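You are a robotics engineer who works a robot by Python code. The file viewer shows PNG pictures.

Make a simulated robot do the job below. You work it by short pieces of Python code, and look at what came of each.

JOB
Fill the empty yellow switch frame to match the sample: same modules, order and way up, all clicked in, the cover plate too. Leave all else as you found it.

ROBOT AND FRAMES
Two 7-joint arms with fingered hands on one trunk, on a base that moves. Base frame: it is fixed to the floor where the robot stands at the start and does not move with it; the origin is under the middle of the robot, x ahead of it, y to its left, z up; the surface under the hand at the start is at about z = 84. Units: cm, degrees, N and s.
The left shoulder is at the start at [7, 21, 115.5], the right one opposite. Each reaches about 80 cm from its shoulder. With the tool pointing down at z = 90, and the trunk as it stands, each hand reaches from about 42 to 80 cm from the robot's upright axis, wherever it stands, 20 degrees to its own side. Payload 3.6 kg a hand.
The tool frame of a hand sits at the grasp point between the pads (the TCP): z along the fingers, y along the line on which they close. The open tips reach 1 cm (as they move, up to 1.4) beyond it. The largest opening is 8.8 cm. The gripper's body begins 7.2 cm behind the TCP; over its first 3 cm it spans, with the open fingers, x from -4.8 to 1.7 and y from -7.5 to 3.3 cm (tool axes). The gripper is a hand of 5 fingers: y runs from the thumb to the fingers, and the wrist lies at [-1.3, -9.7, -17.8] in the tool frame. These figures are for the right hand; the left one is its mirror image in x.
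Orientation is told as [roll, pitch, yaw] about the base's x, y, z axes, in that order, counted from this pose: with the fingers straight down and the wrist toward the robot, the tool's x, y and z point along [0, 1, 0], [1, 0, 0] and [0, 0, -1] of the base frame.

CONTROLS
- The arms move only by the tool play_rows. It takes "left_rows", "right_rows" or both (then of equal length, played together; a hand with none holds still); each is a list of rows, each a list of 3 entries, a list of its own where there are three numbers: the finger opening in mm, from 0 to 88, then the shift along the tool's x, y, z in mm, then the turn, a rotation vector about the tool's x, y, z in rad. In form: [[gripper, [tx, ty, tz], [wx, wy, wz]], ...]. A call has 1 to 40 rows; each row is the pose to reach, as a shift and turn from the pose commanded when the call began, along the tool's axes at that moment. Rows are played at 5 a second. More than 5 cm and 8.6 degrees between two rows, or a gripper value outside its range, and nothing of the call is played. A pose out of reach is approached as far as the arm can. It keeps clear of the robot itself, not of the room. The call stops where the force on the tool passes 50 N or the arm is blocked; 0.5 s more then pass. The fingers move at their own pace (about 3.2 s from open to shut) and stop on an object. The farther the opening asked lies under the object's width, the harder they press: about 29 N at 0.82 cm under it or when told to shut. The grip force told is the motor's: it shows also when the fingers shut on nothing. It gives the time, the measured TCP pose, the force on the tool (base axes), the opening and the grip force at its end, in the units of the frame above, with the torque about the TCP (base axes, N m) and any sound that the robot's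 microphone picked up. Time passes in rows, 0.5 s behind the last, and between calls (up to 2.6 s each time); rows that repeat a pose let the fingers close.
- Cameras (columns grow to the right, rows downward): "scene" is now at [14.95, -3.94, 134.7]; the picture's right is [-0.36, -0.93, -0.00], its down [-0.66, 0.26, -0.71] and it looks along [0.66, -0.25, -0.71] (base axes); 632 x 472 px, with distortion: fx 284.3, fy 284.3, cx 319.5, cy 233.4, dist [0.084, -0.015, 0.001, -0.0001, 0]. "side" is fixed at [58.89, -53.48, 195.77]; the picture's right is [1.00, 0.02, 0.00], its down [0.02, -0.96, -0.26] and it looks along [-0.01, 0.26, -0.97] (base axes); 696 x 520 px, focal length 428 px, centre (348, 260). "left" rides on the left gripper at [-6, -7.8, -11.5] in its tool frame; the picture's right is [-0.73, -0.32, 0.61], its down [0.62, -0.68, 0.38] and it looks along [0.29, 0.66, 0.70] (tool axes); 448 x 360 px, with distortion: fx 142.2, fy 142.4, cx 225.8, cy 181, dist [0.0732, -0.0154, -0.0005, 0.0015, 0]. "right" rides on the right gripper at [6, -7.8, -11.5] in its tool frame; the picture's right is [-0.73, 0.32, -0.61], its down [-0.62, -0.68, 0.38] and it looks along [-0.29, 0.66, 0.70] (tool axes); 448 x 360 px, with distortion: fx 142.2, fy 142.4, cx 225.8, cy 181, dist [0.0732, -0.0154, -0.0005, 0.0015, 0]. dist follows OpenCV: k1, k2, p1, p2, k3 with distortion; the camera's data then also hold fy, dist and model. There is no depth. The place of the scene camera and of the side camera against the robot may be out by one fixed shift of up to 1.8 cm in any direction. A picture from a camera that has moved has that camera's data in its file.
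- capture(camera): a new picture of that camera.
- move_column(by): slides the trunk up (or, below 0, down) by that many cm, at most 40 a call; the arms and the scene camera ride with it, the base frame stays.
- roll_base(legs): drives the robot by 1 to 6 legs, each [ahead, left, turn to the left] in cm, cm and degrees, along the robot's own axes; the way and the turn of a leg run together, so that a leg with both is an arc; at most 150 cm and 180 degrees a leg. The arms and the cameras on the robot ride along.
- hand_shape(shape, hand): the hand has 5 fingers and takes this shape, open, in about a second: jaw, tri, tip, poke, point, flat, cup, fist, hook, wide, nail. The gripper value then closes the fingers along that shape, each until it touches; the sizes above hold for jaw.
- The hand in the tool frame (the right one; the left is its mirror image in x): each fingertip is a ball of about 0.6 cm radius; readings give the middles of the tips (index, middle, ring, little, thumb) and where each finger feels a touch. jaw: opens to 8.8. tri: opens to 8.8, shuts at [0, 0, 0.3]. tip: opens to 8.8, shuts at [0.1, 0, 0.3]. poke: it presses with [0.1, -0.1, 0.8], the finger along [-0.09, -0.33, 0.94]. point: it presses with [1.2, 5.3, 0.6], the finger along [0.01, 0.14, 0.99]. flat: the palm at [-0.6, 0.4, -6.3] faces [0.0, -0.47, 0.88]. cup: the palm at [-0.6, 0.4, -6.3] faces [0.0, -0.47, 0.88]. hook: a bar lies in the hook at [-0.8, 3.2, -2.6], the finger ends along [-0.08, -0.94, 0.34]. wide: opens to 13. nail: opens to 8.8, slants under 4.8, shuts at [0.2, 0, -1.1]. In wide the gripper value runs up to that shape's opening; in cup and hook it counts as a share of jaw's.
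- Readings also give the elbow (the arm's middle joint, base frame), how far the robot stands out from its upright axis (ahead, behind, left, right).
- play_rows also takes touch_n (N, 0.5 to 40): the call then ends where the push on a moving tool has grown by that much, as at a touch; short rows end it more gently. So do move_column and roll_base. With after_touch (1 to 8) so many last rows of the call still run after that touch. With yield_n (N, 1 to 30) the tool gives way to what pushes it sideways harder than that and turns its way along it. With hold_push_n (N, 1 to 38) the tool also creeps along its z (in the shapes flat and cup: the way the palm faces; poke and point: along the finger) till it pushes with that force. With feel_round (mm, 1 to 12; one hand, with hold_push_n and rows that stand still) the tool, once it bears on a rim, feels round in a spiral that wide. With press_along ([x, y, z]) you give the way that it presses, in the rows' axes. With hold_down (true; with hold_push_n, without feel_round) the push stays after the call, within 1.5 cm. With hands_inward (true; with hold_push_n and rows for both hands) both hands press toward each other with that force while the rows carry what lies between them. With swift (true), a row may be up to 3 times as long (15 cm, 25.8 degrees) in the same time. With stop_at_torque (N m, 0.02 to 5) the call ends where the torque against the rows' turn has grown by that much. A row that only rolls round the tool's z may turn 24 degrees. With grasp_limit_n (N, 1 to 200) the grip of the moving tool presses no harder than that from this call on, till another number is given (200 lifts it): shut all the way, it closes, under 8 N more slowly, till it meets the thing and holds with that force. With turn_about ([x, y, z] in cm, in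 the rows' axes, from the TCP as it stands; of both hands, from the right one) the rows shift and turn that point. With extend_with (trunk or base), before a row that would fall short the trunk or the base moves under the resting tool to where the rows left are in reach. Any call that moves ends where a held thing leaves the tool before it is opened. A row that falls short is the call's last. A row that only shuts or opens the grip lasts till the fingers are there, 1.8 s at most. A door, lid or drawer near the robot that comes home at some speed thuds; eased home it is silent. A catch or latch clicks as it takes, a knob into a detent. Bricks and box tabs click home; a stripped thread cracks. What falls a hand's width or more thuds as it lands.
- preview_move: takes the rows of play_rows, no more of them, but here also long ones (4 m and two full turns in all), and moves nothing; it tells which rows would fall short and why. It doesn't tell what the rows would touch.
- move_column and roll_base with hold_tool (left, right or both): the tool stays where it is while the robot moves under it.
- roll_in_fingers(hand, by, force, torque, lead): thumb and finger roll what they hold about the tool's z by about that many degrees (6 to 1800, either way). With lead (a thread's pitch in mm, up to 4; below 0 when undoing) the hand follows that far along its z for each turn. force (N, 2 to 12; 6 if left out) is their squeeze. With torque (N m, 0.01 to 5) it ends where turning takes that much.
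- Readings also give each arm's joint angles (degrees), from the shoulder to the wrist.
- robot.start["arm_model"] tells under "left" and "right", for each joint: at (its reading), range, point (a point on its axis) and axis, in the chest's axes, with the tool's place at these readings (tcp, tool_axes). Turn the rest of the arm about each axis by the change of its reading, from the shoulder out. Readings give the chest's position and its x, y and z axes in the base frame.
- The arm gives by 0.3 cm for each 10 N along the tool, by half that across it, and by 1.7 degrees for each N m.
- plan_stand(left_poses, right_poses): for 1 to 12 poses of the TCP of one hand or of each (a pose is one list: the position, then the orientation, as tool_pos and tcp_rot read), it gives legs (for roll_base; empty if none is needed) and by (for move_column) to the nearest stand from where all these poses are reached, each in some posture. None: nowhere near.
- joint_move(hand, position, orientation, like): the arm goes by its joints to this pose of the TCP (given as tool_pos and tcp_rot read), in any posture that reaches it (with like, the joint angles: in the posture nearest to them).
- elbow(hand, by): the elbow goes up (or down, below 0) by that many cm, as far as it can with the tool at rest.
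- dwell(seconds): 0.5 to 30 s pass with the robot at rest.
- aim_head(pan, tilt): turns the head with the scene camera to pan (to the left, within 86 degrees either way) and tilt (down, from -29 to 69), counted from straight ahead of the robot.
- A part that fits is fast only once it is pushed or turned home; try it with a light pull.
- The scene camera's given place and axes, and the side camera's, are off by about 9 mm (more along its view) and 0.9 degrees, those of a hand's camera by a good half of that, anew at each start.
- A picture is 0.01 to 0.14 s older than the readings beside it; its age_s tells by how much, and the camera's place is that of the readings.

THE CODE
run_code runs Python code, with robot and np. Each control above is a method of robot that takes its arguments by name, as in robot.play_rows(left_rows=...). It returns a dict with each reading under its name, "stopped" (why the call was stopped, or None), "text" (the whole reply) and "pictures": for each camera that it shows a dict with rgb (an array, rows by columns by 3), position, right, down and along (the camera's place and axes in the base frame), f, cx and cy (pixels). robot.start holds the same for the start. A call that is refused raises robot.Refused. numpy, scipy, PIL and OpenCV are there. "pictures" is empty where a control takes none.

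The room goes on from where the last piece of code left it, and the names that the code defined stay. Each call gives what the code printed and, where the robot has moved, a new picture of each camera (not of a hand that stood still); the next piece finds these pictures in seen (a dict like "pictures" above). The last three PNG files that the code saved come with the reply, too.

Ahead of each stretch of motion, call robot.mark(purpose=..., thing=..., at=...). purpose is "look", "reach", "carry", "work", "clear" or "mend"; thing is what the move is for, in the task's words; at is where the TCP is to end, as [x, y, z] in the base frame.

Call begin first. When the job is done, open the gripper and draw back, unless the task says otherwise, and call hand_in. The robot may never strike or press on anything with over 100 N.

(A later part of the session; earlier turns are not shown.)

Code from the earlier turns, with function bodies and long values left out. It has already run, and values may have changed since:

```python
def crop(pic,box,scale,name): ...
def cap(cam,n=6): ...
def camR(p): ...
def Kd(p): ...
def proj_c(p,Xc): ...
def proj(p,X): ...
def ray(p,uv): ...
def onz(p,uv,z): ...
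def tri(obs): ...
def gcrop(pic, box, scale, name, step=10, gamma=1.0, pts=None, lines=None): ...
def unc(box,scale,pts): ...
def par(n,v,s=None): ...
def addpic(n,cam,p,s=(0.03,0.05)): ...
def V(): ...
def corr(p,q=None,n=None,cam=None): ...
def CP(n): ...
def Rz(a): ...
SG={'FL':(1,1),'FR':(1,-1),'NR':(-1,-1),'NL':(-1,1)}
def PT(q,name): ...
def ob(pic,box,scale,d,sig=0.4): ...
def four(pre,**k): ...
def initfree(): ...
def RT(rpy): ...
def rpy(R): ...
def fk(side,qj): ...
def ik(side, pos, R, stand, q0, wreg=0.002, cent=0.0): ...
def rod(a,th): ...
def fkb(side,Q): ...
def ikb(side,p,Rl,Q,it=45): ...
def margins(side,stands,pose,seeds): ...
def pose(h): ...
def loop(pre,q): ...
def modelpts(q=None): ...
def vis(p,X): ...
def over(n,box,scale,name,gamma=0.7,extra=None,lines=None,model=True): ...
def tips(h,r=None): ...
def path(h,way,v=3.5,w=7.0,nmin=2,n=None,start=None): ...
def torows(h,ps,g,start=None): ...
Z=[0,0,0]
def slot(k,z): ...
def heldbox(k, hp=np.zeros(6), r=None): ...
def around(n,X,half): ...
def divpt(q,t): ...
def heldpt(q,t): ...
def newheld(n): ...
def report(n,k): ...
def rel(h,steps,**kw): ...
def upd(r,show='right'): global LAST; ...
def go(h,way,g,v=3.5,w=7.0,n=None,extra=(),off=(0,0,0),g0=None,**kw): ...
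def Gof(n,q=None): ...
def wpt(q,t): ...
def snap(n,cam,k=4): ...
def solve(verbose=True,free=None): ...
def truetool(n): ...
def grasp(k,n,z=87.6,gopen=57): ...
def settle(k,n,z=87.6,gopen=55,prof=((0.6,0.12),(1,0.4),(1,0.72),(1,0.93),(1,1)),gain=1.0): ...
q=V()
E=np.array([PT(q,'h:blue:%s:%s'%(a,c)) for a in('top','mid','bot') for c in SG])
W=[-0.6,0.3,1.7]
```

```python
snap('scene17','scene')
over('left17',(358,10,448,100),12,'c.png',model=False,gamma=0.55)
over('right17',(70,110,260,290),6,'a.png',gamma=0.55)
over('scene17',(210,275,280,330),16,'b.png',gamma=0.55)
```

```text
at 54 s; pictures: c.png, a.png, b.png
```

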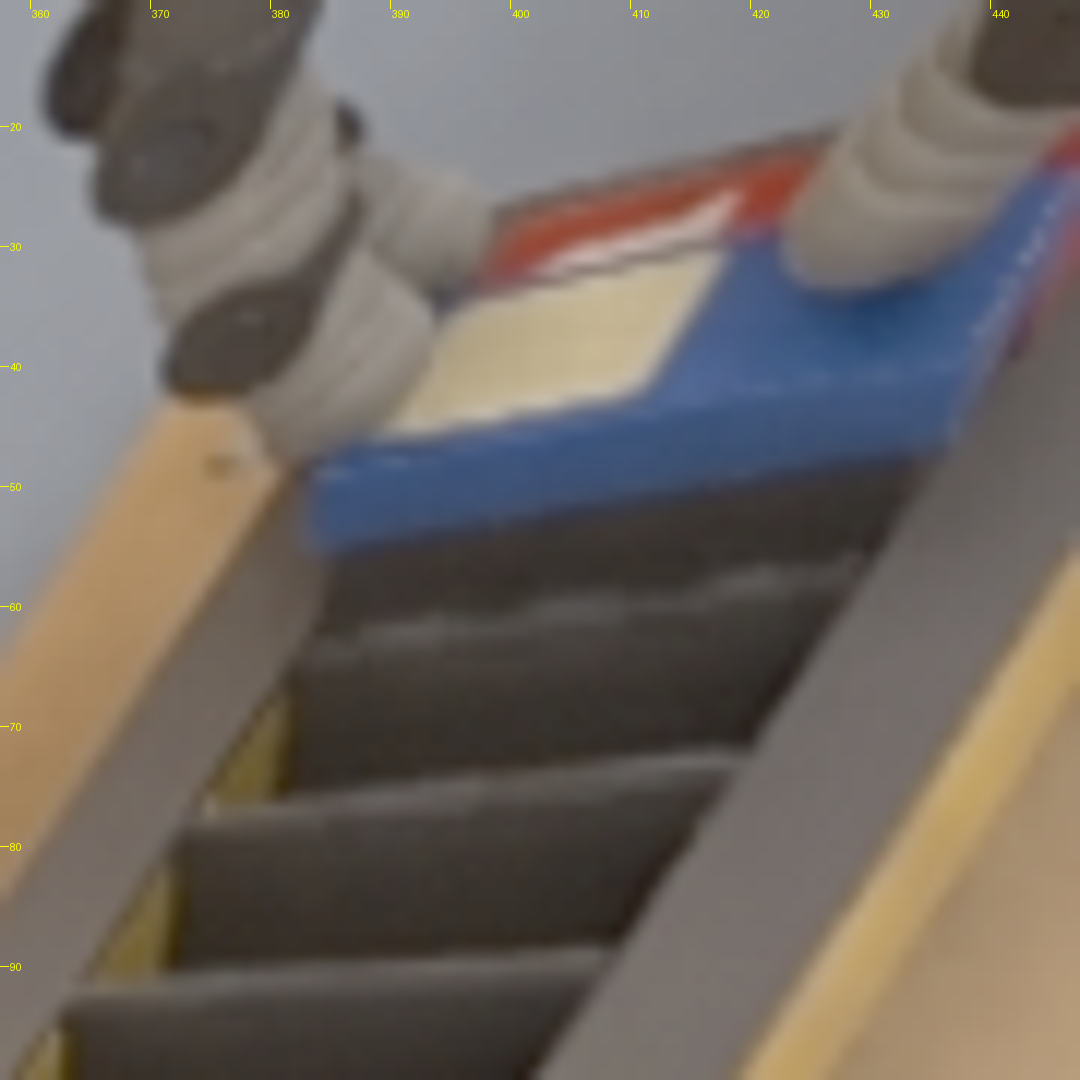

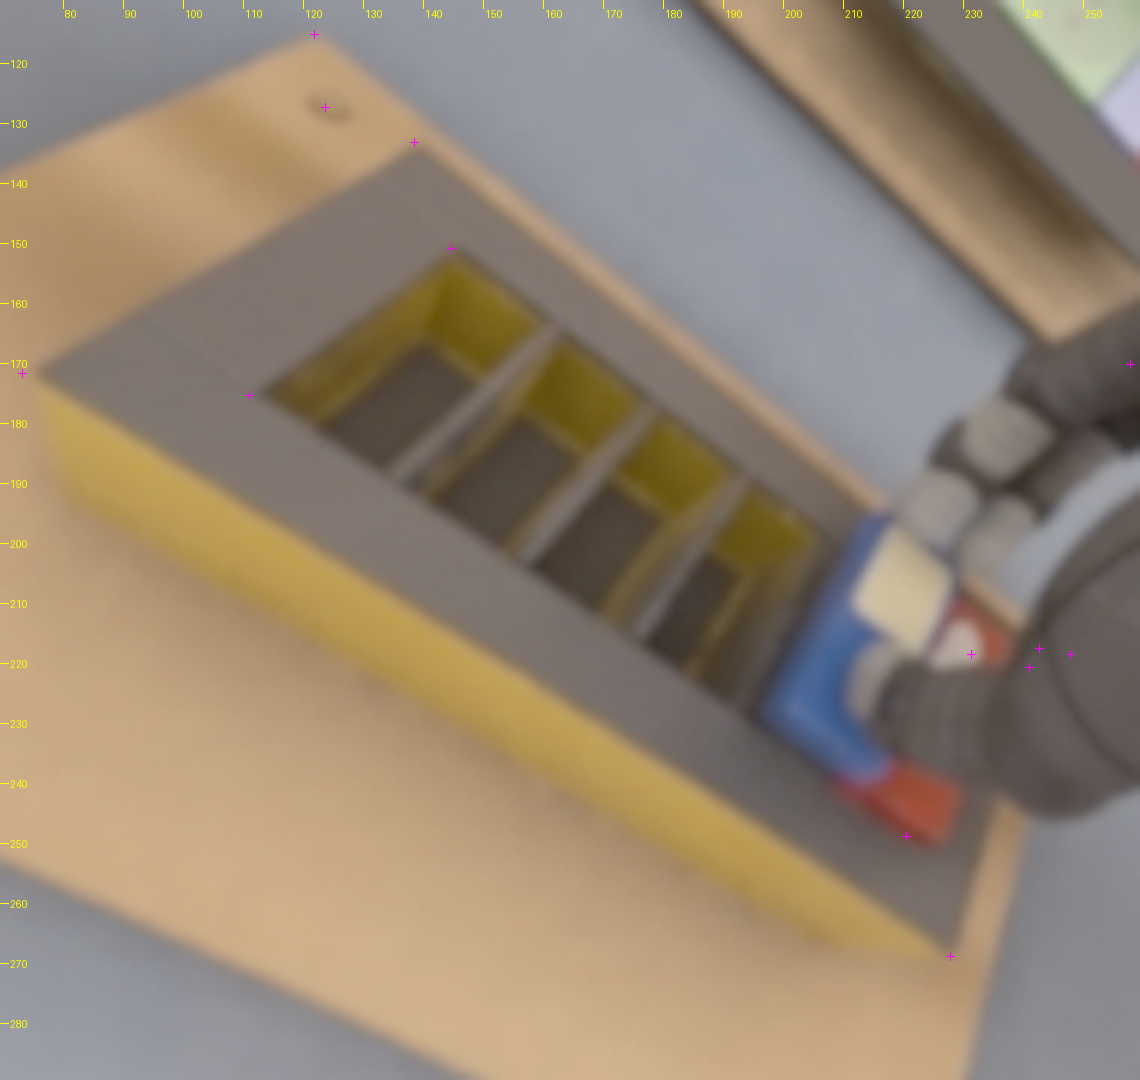

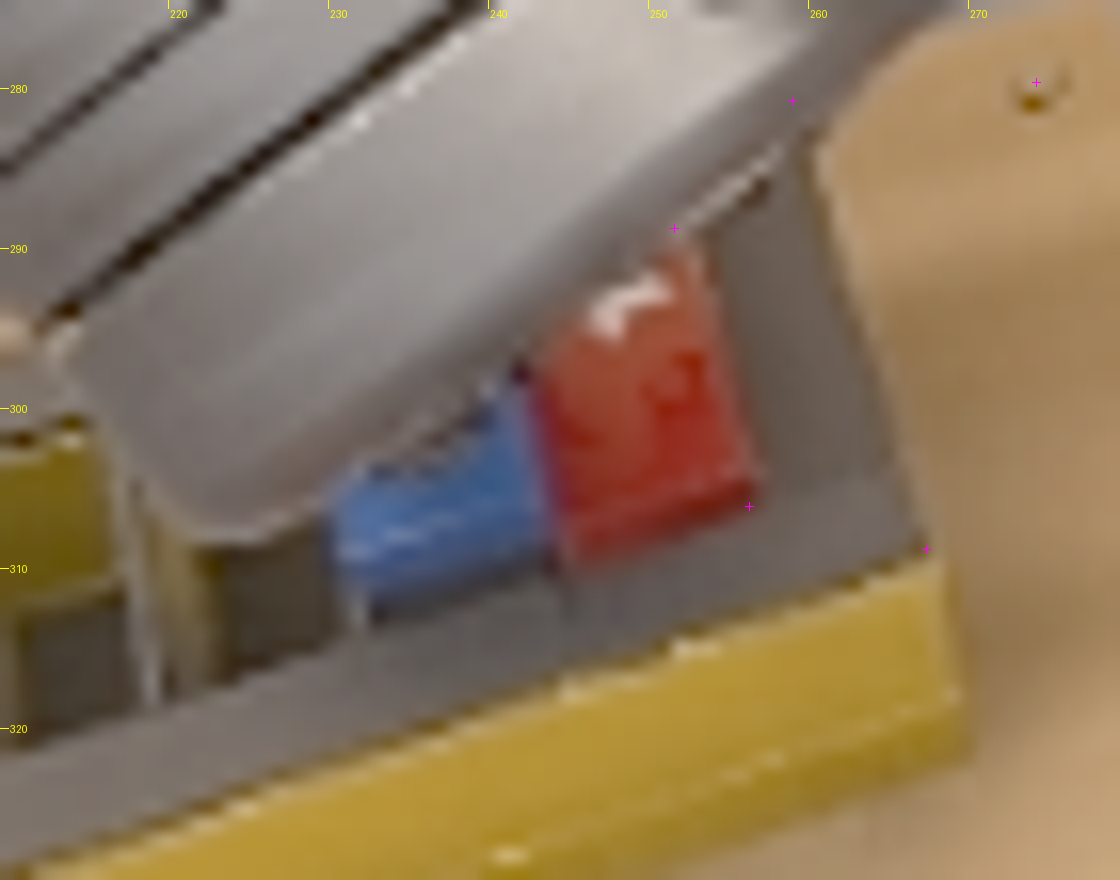

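```python
par('h_blue17',np.r_[slot('blue',88.8),0,0,-0.2],[0.2,0.2,0.5,3,3,3])
par('h_redin',np.r_[slot('red',87.65),0,0,-0.2],[0.2,0.2,0.5,1,1,2])
ob('left17',(358,10),12,{'h:blue17:top:FL':(306,470),'h:blue17:mid:FL':(299,557),'h:blue17:top:NL':(968,360),'h:blue17:mid:NL':(950,446),'h:blue17:top:NR':(1084,158),'h:redin:top:FR':(505,222),'screw:FR':(239,454),'div:4:F':(298,652),'div:4:N':(868,560),'div:3:F':(180,828),'div:3:N':(747,755),'div:2:F':(68,1000),'div:2:N':(620,952)},0.4)
ob('right17',(70,110),6,{**four('fin',FL=(453,246),NL=(254,395)),**four('fout',FL=(417,141),NL=(30,372),NR=(953,958)),'board:FL':(317,34),'screw:FL':(328,107),'div:1:F':(558,322),'div:1:N':(390,475),'div:2:F':(655,403),'div:2:N':(520,563),'div:3:N':(636,640),'h:blue17:top:NL':(784,710),'h:blue17:mid:NL':(759,714),'h:blue17:top:FL':(882,508),'h:redin:top:NR':(950,843)},0.6)
ob('scene17',(210,275),16,{'screw:FR':(1036,88),'fout:NR':(930,552),'h:blue17:top:NL':(333,556),'h:blue17:top:NR':(555,497),'h:blue17:mid:NL':(350,610),'h:redin:top:NR':(764,466),'h:redin:mid:NL':(565,577),'div:3:N':(153,705)},0.5)
solve(False); report('blue17','blue'); report('redin','red'); print(V()['ft'],V()['mh'],V()['face'],V()['pitch'],truetool('right17')[0])
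```

```text
bottom - slot [-0.03 -0.05 -1.79] top - slot [-0.05 -0.04  1.84] rot [-0.08 -0.23 -0.47] top-tcp [-0.2   0.11 -1.27]
bottom - slot [ 0.01 -0.   -2.67] top - slot [ 0.02 -0.01  0.96] rot [0.09 0.24 0.87] top-tcp [-0.14 -2.06 -2.15]
[0.78464178] [3.6365853] [2.19717981 1.07733071] [2.21408944] [ 50.54520917 -25.54758063  93.47019415]
at 54 s; pictures: none, as the robot has not moved
```

```python
r=rel('right',[(6,[-0.03,0.12,0.0],Z),(6,[-0.05,0.25,-0.05],Z),(6,[-0.05,0.35,-0.15],Z),(6,[-0.05,0.35,-0.3],Z)])
snap('left18','left')
over('left18',(358,10,448,100),10,'c.png',model=False)
```

```text
right pos [50.94, -25.35, 93.51] rot [-0.4, -0.3, 0.0] F [5.4, -1.3, -1.2] T [-0.04, -0.02, 0.0] w 2.19 g 14.1 q [110.2, 15.4, -118.1, 116.8, 58.8, -70.8, 111.0]
t 55.2 ['right_touch: [[0.85, 1.43, 0.84], [-0.28, 1.37, 0.81], -, -, -]', 'stopped in row 3 (right hand): the held thing left the tool; the commanded pose is now the measured one']
at 55 s; pictures: scene, right, side, c.png
```

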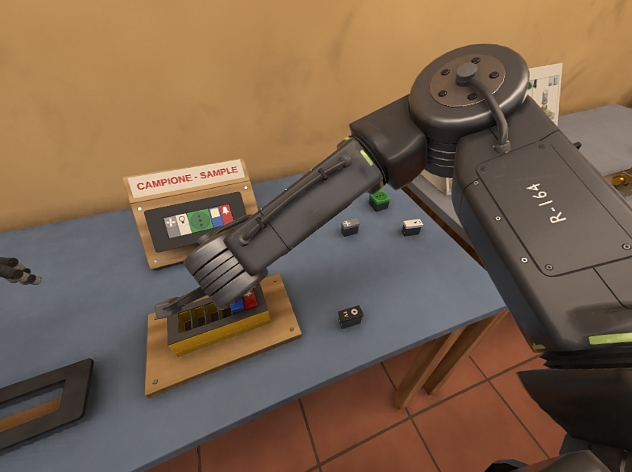

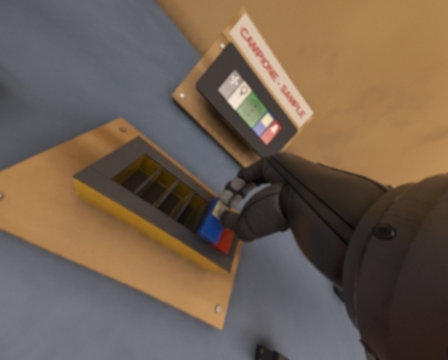

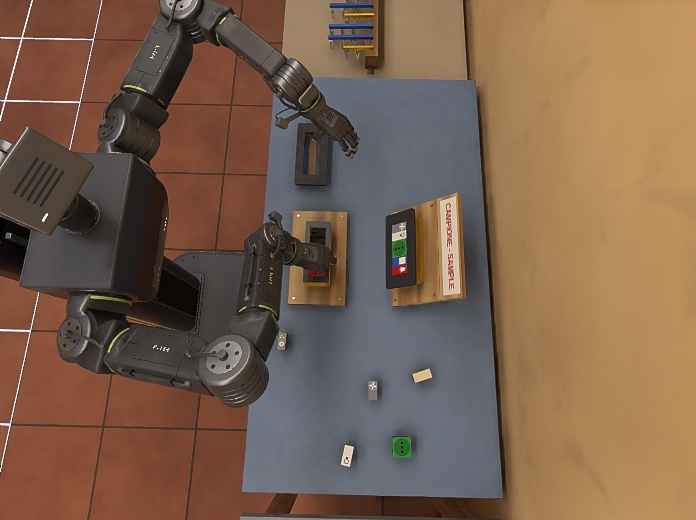

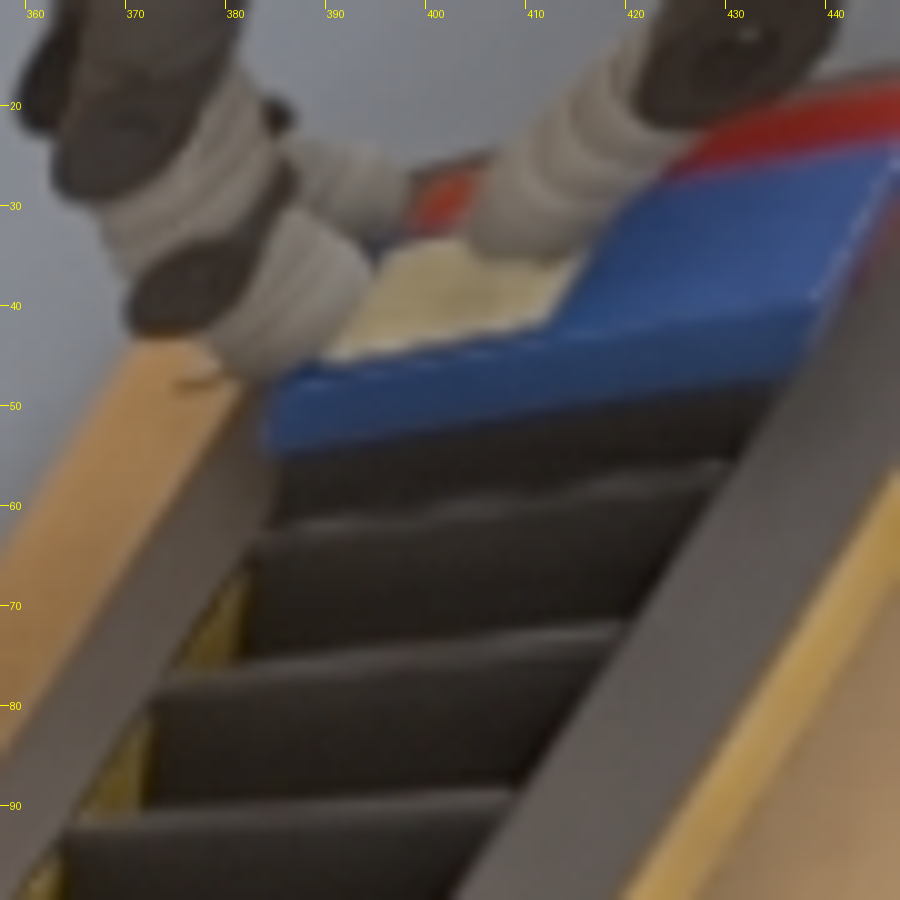

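```python
robot.mark(purpose='mend',thing='blue lamp module',at=slot('blue',92.9).tolist())
r=rel('right',[(6,[0,-0.03,0.3],Z),(6,[0,-0.06,0.55],Z),(6,[-0.15,-0.1,0.55],Z),(6,[-0.25,-0.12,0.5],Z)])
print(r['right_fingertips'])
snap('left19','left')
over('left19',(358,10,448,100),10,'c.png',model=False)
```

```text
right pos [50.61, -25.31, 93.91] rot [-0.2, -0.3, 0.2] F [-0.1, -0.1, 0.0] T [0.02, -0.02, 0.01] w 1.03 g 3.1 q [112.2, 14.9, -119.1, 117.5, 60.1, -69.5, 111.7]
t 56.8 []
[[0.81, 1.06, 0.34], [-0.72, 0.94, 0.29], [-2.21, -0.61, -4.71], [-3.06, -0.65, -5.19], [0.03, -1.01, 0.18]]
at 57 s; pictures: scene, right, side, c.png
```

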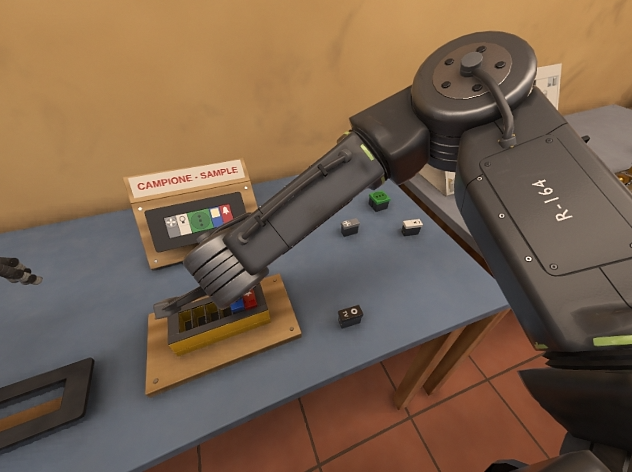

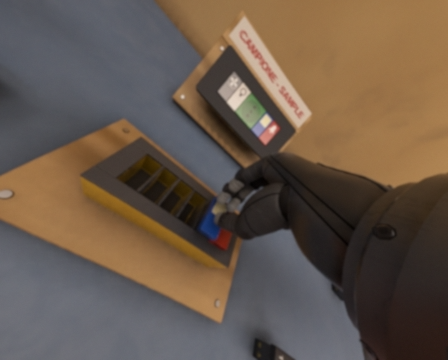

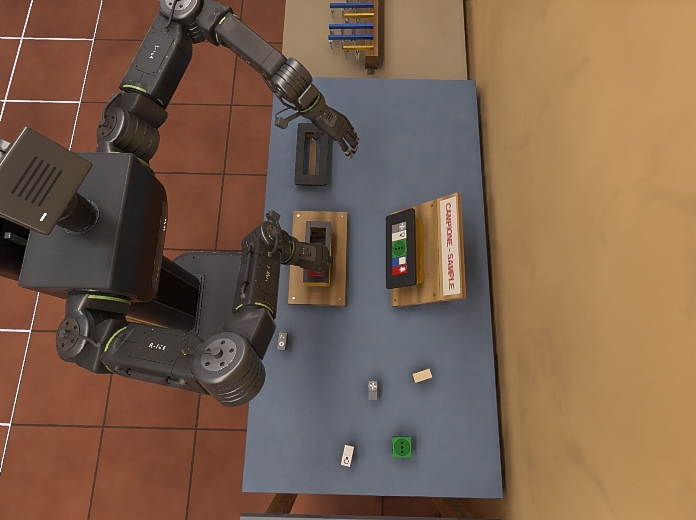

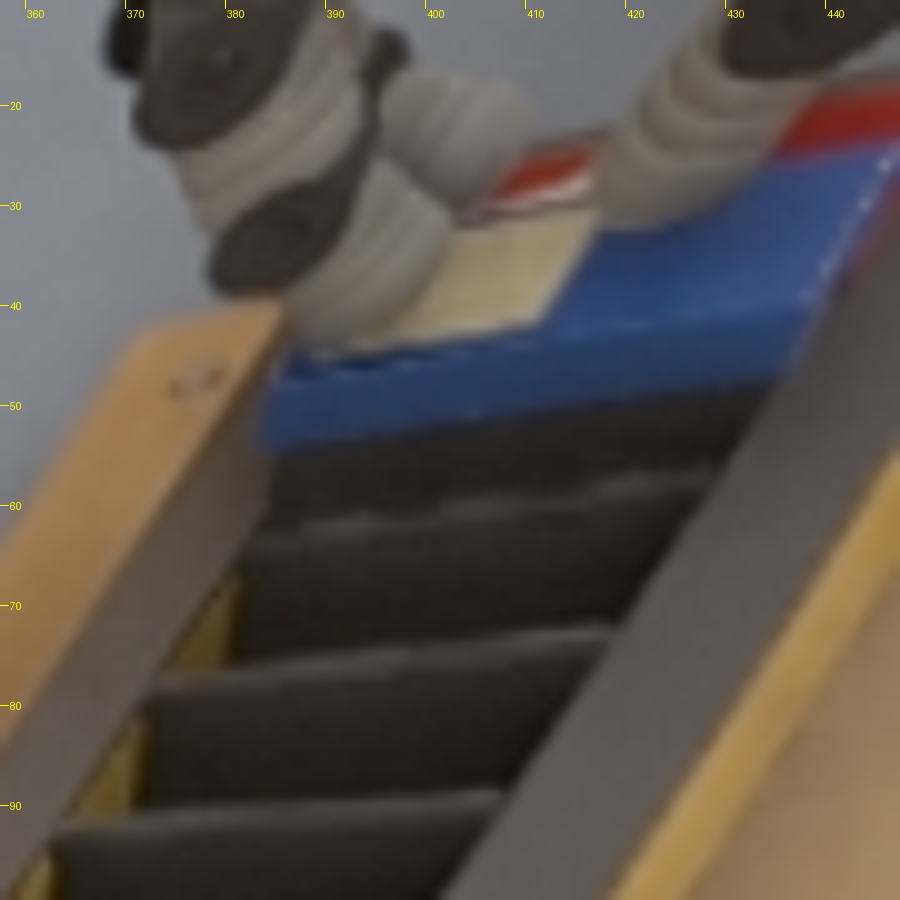

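```python
r=rel('right',[(6,d,Z) for d in [[0.05,-0.2,-0.2],[0.05,-0.25,-0.45],[0.05,-0.22,-0.62],[0.05,-0.05,-0.68],[0.05,0.12,-0.72],[0.05,0.28,-0.78]]])
snap('left20','left')
over('left20',(358,10,448,100),10,'c.png',model=False)
```

```text
right pos [50.69, -25.2, 93.5] rot [-0.4, -0.3, 0.0] F [-0.5, -3.4, 9.7] T [-0.08, -0.06, -0.02] w 0.81 g 0.0 q [111.4, 14.4, -119.1, 116.9, 59.5, -69.8, 111.9]
t 58.6 ['right_touch: [[0.45, 0.96, 0.86], [-1.09, 0.71, 0.94], -, -, [0.28, -1.29, 0.99]]']
at 59 s; pictures: scene, right, side, c.png
```

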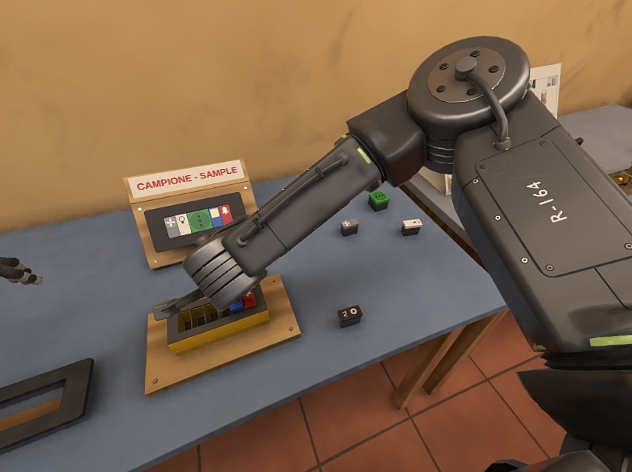

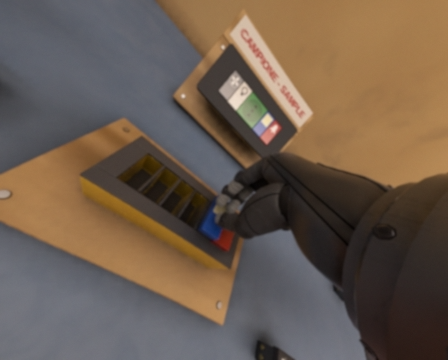

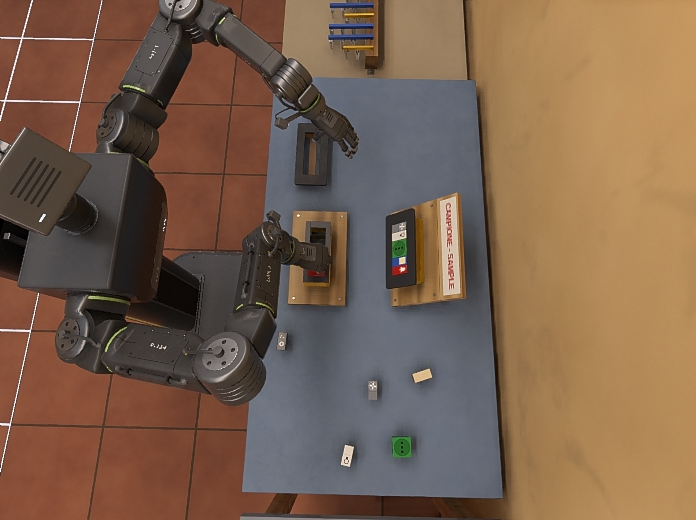

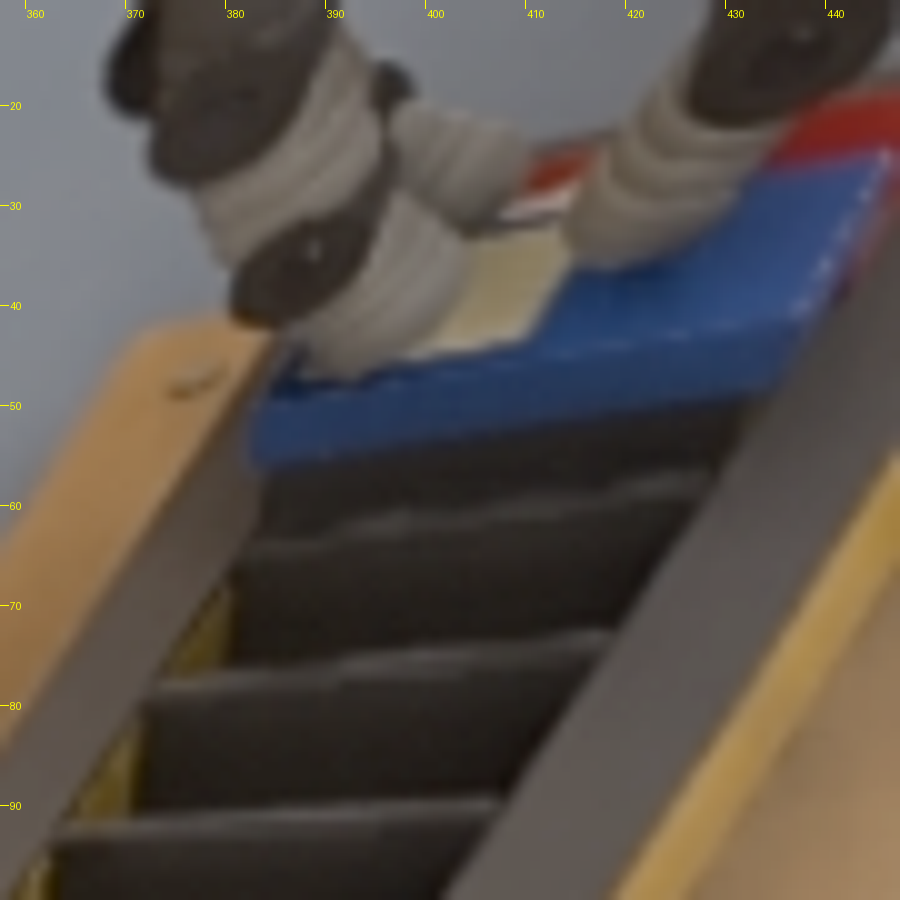

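```python
X,e=tri([(CP('right5'),np.array(unc((70,90),6,[(322,408)])[0])),(CP('right15'),np.array(unc((70,100),6,[(425,440)])[0])),(CP('scene1'),np.array(unc((135,260),7,[(343,434)])[0])),(CP('right17'),np.array(unc((70,110),6,[(422,342)])[0]))])
print(X,e,PT(V(),'fin:FL'))
snap('right20','right'); snap('scene20','scene')
over('left20',(358,10,448,100),12,'c.png',model=False,gamma=0.55)
over('right20',(70,110,260,290),6,'a.png',gamma=0.55)
over('scene20',(210,275,280,330),16,'b.png',gamma=0.55)
```

```text
[ 51.96390349 -16.01492729  87.90401564] [array([-0.2, -0.6]), array([-0.5,  0.1]), array([ 0.3, -0. ]), array([0.3, 0.1])] [ 52.4955125  -15.66352509  90.41369057]
at 59 s; pictures: c.png, a.png, b.png
```

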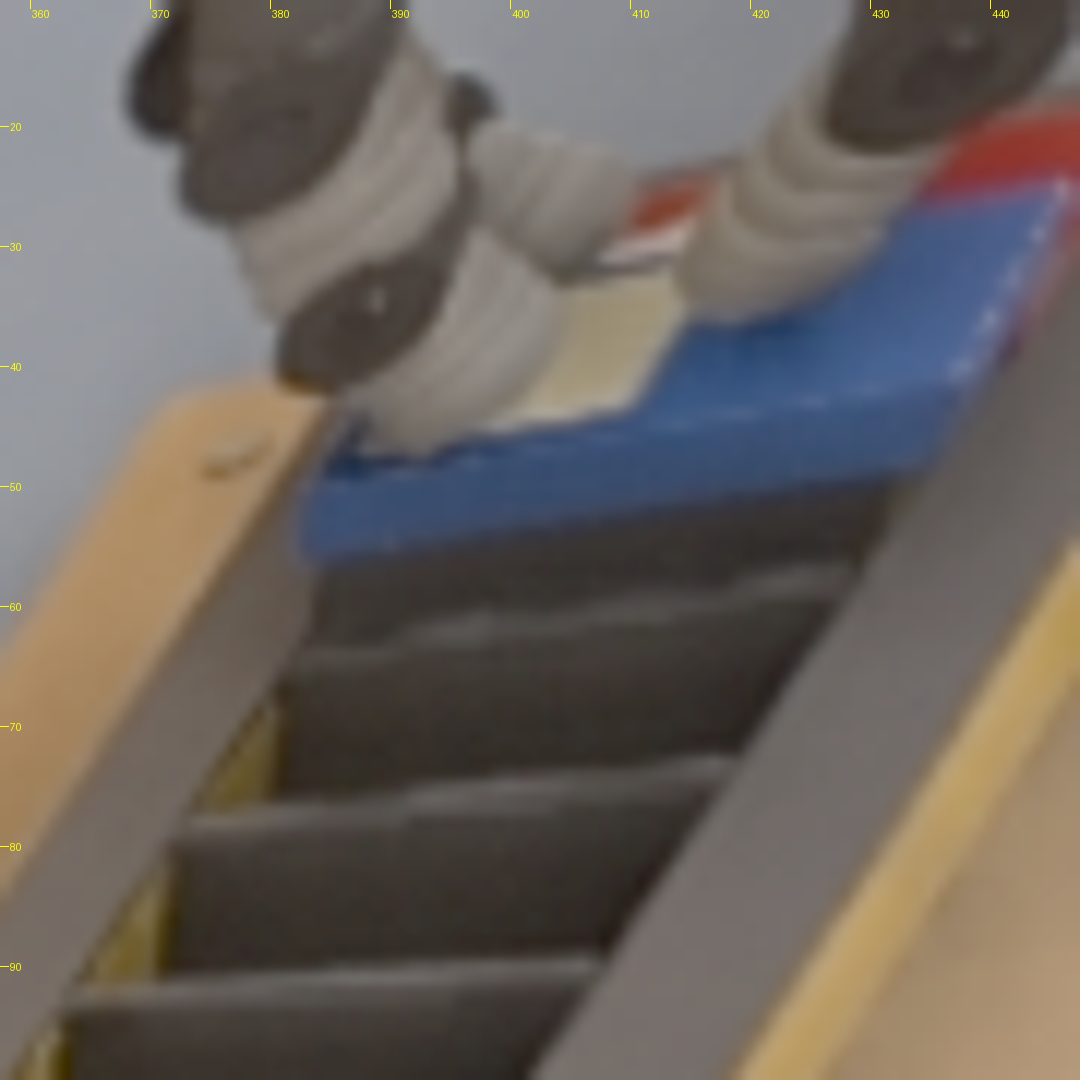

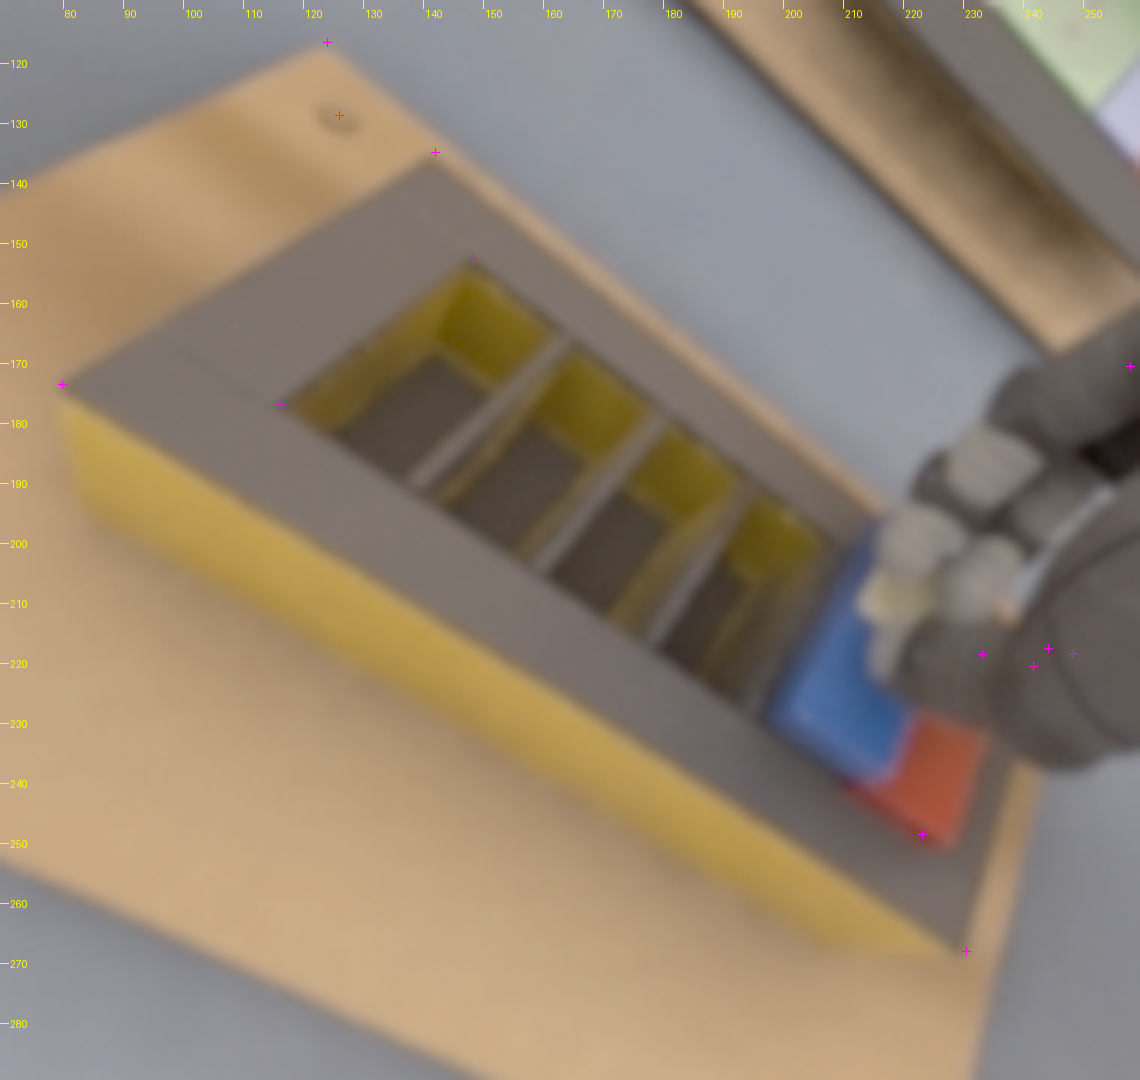

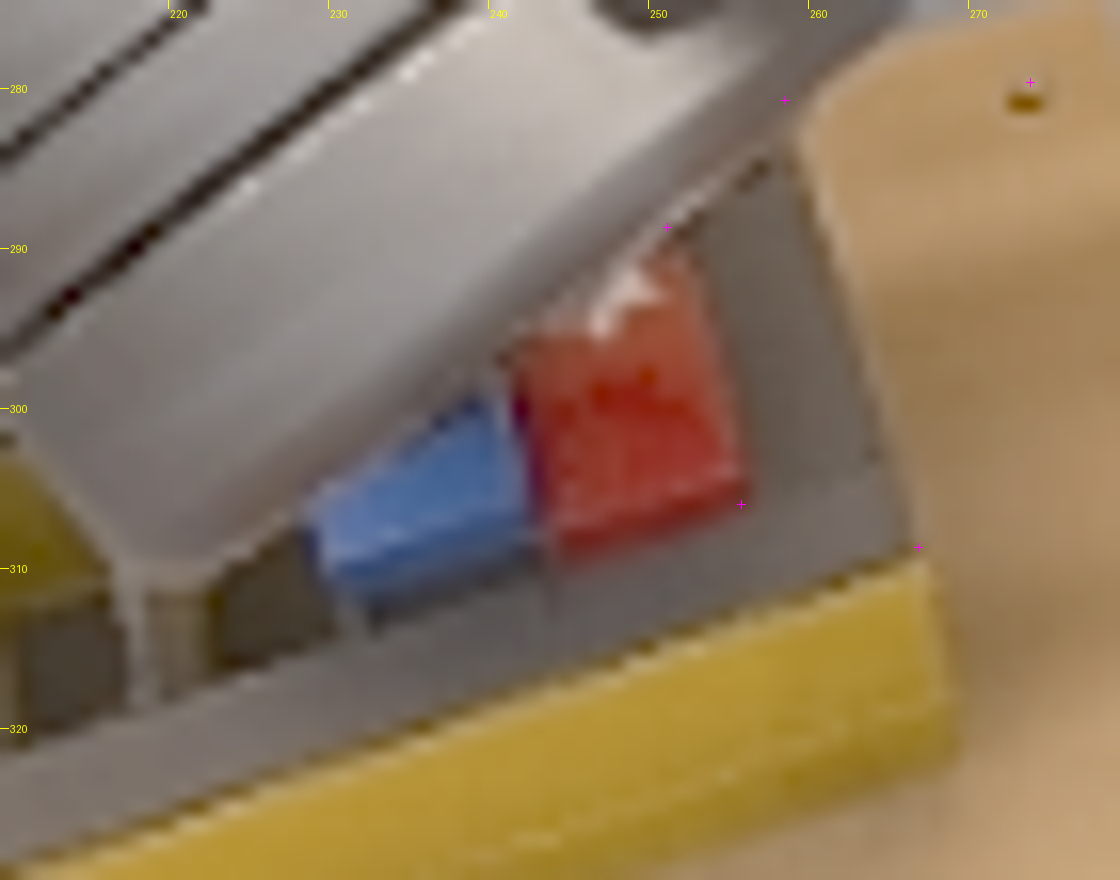

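```python
r=rel('right',[(6,d,Z) for d in [[0,0.08,0.06],[0,0.16,0.12],[0,0.24,0.14]]])
snap('left21','left')
over('left21',(358,10,448,100),12,'c.png',model=False,gamma=0.55)
```

```text
right pos [50.54, -24.93, 93.51] rot [-0.3, -0.3, 0.1] F [-0.2, -1.5, 5.9] T [0.0, -0.02, -0.03] w 0.57 g 0.1 q [111.4, 14.1, -118.9, 116.7, 59.7, -69.9, 112.0]
t 59.7 ['right_touch: [[0.48, 1.03, 1.04], [-1.04, 0.78, 0.96], -, -, [0.37, -1.31, 0.99]]']
at 60 s; pictures: scene, side, c.png
```

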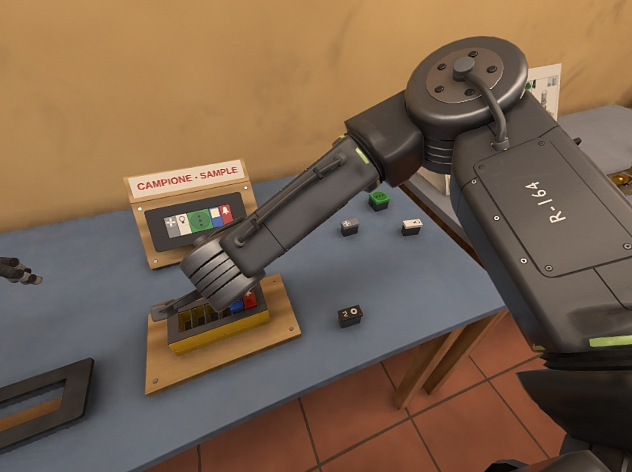

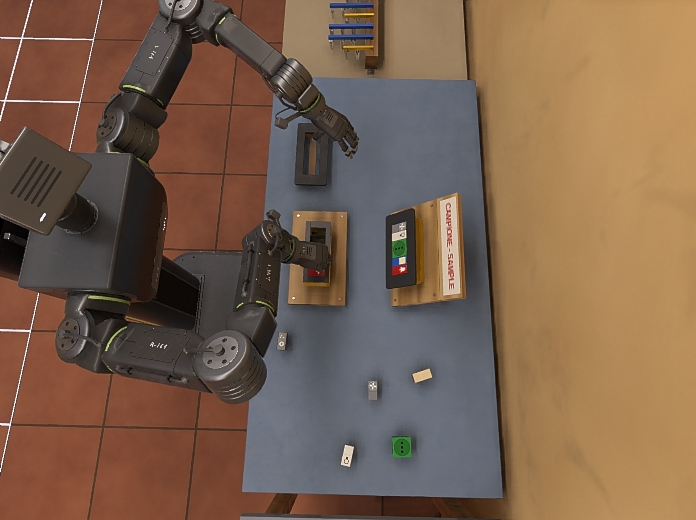

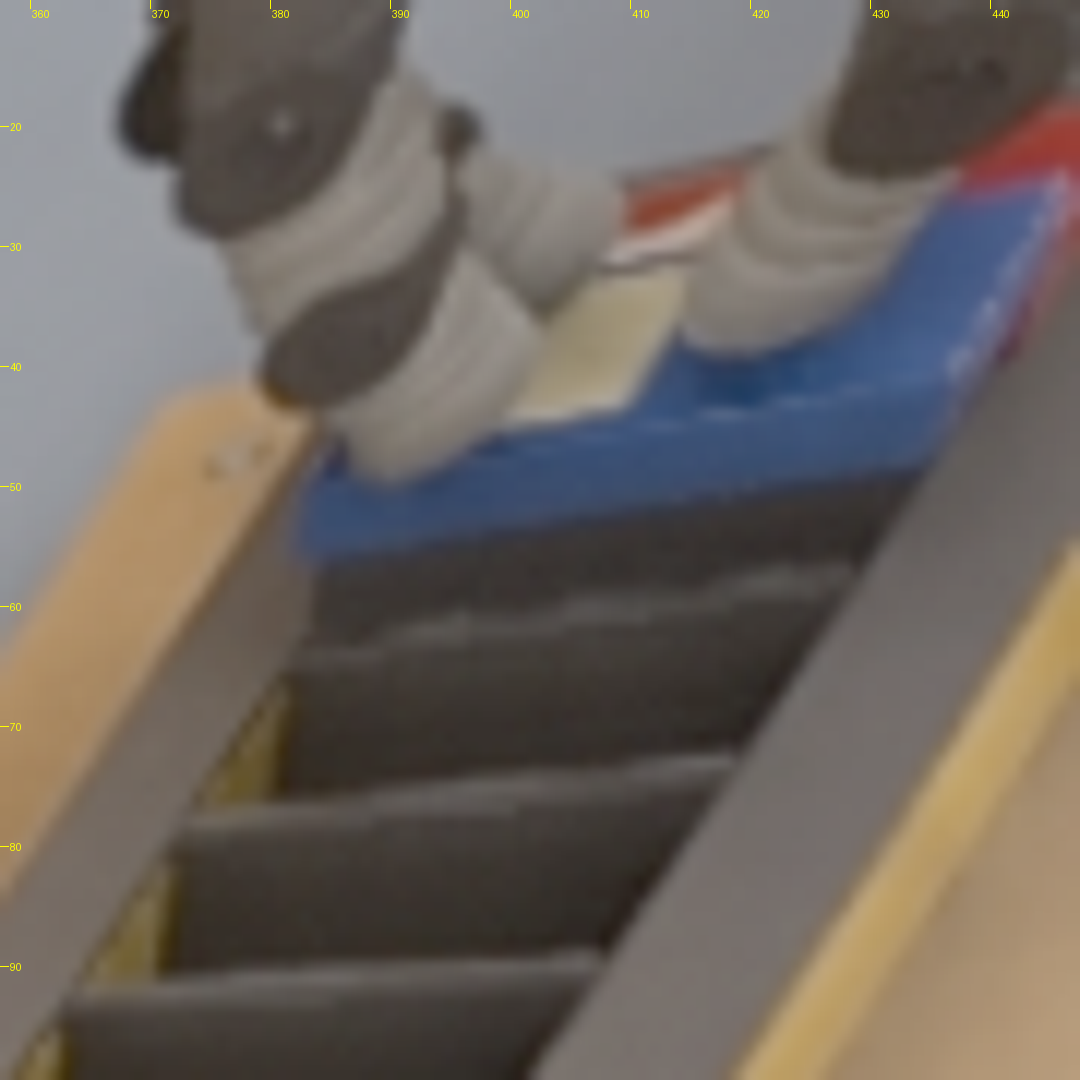

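```python
q=V(); E=np.array([PT(q,'h:redin:%s:%s'%(a,c)) for a in('top','mid') for c in SG]+[PT(q,'div:%d:%s'%(i,c)) for i in range(1,6) for c in 'FN'])
over('left11',(378,5,448,75),16,'c.png',extra=E,gamma=0.55)
over('scene11',(210,272,280,330),16,'b.png',extra=E,gamma=0.55)
```

```text
at 60 s; pictures: c.png, b.png
```

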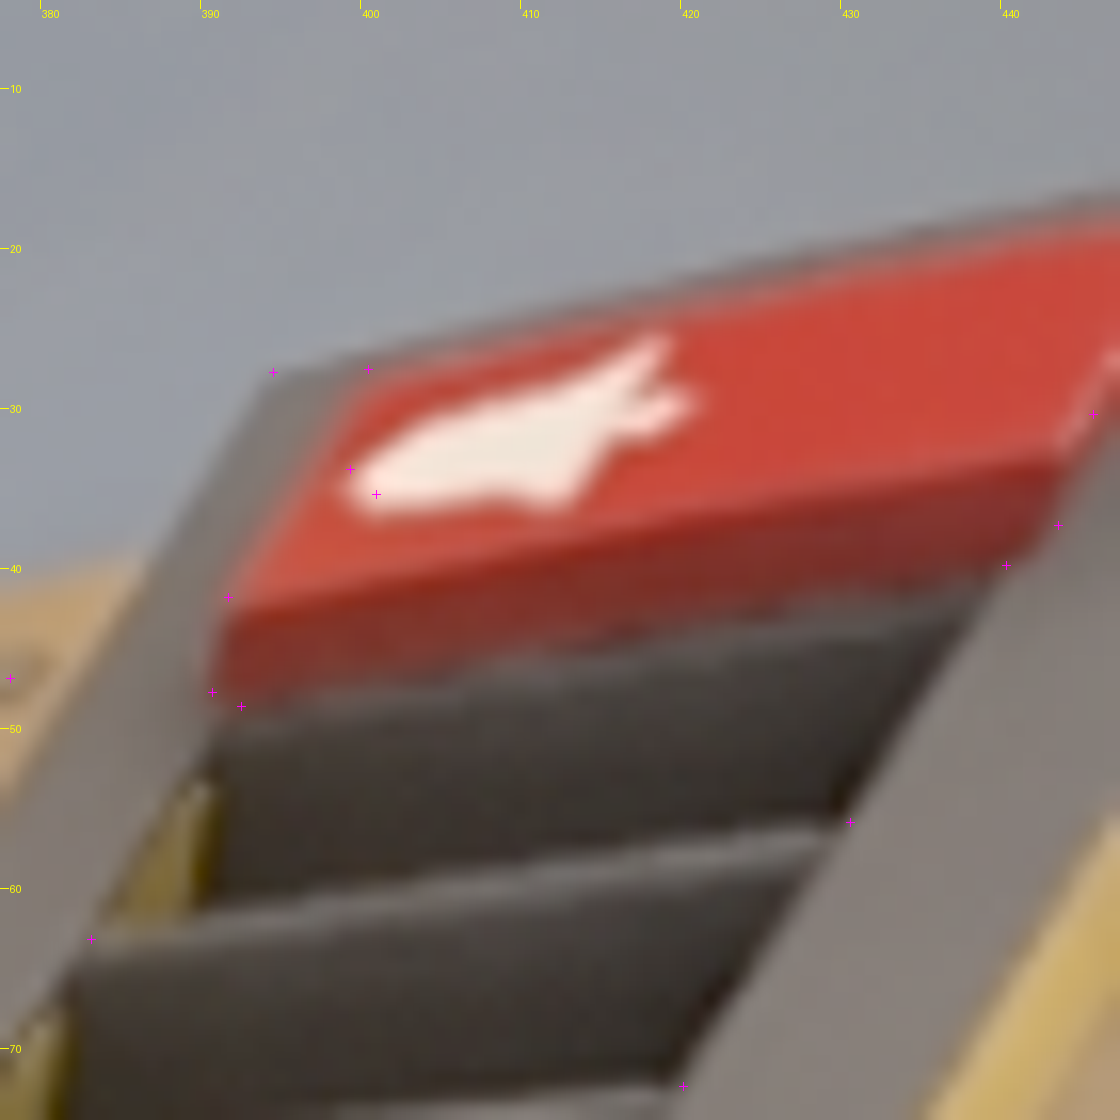

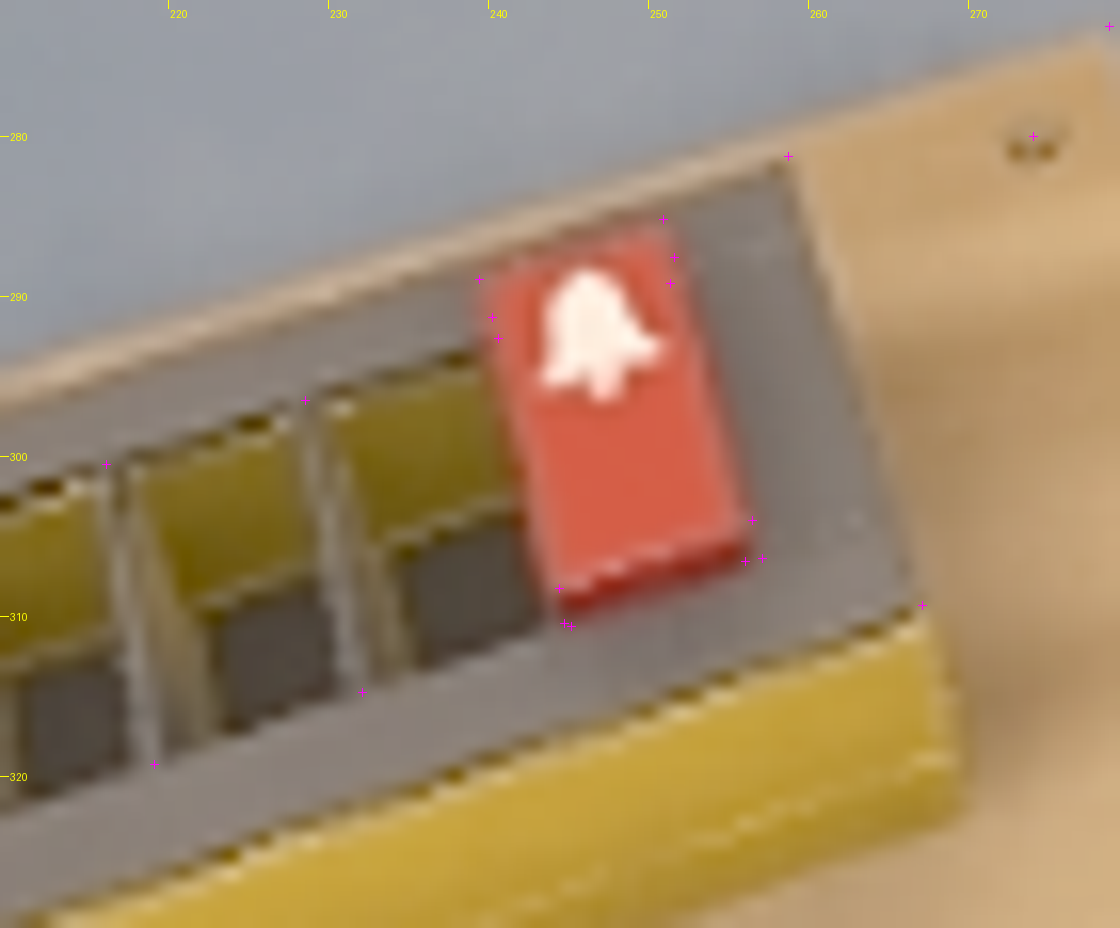

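```python
r=rel('right',[(6,[0,-0.05,0.55],Z),(53,[-0.15,-0.45,0.65],Z),(53,[-0.15,-0.45,0.65],Z),(54,[-0.15,-0.45,0.65],Z)])
print(r['right_fingertips'])
snap('right22','right')
over('right22',(70,110,260,290),6,'a.png',gamma=0.55)
```

```text
right pos [50.37, -25.42, 94.13] rot [-0.3, -0.2, 0.2] F [-0.4, 0.3, -0.3] T [-0.01, 0.01, -0.01] w 5.31 g 0.0 q [112.0, 15.2, -118.6, 117.8, 60.1, -70.0, 111.5]
t 61.2 ['left_mean force: [0.12, 0.4, 0.18]', 'right_mean force: [-0.16, -0.23, 0.08]']
[[0.65, 3.26, 0.3], [-0.8, 3.36, 0.31], [-2.21, -0.61, -4.71], [-3.06, -0.65, -5.19], [0.02, -3.26, 0.18]]
at 61 s; pictures: scene, right, side, a.png
```

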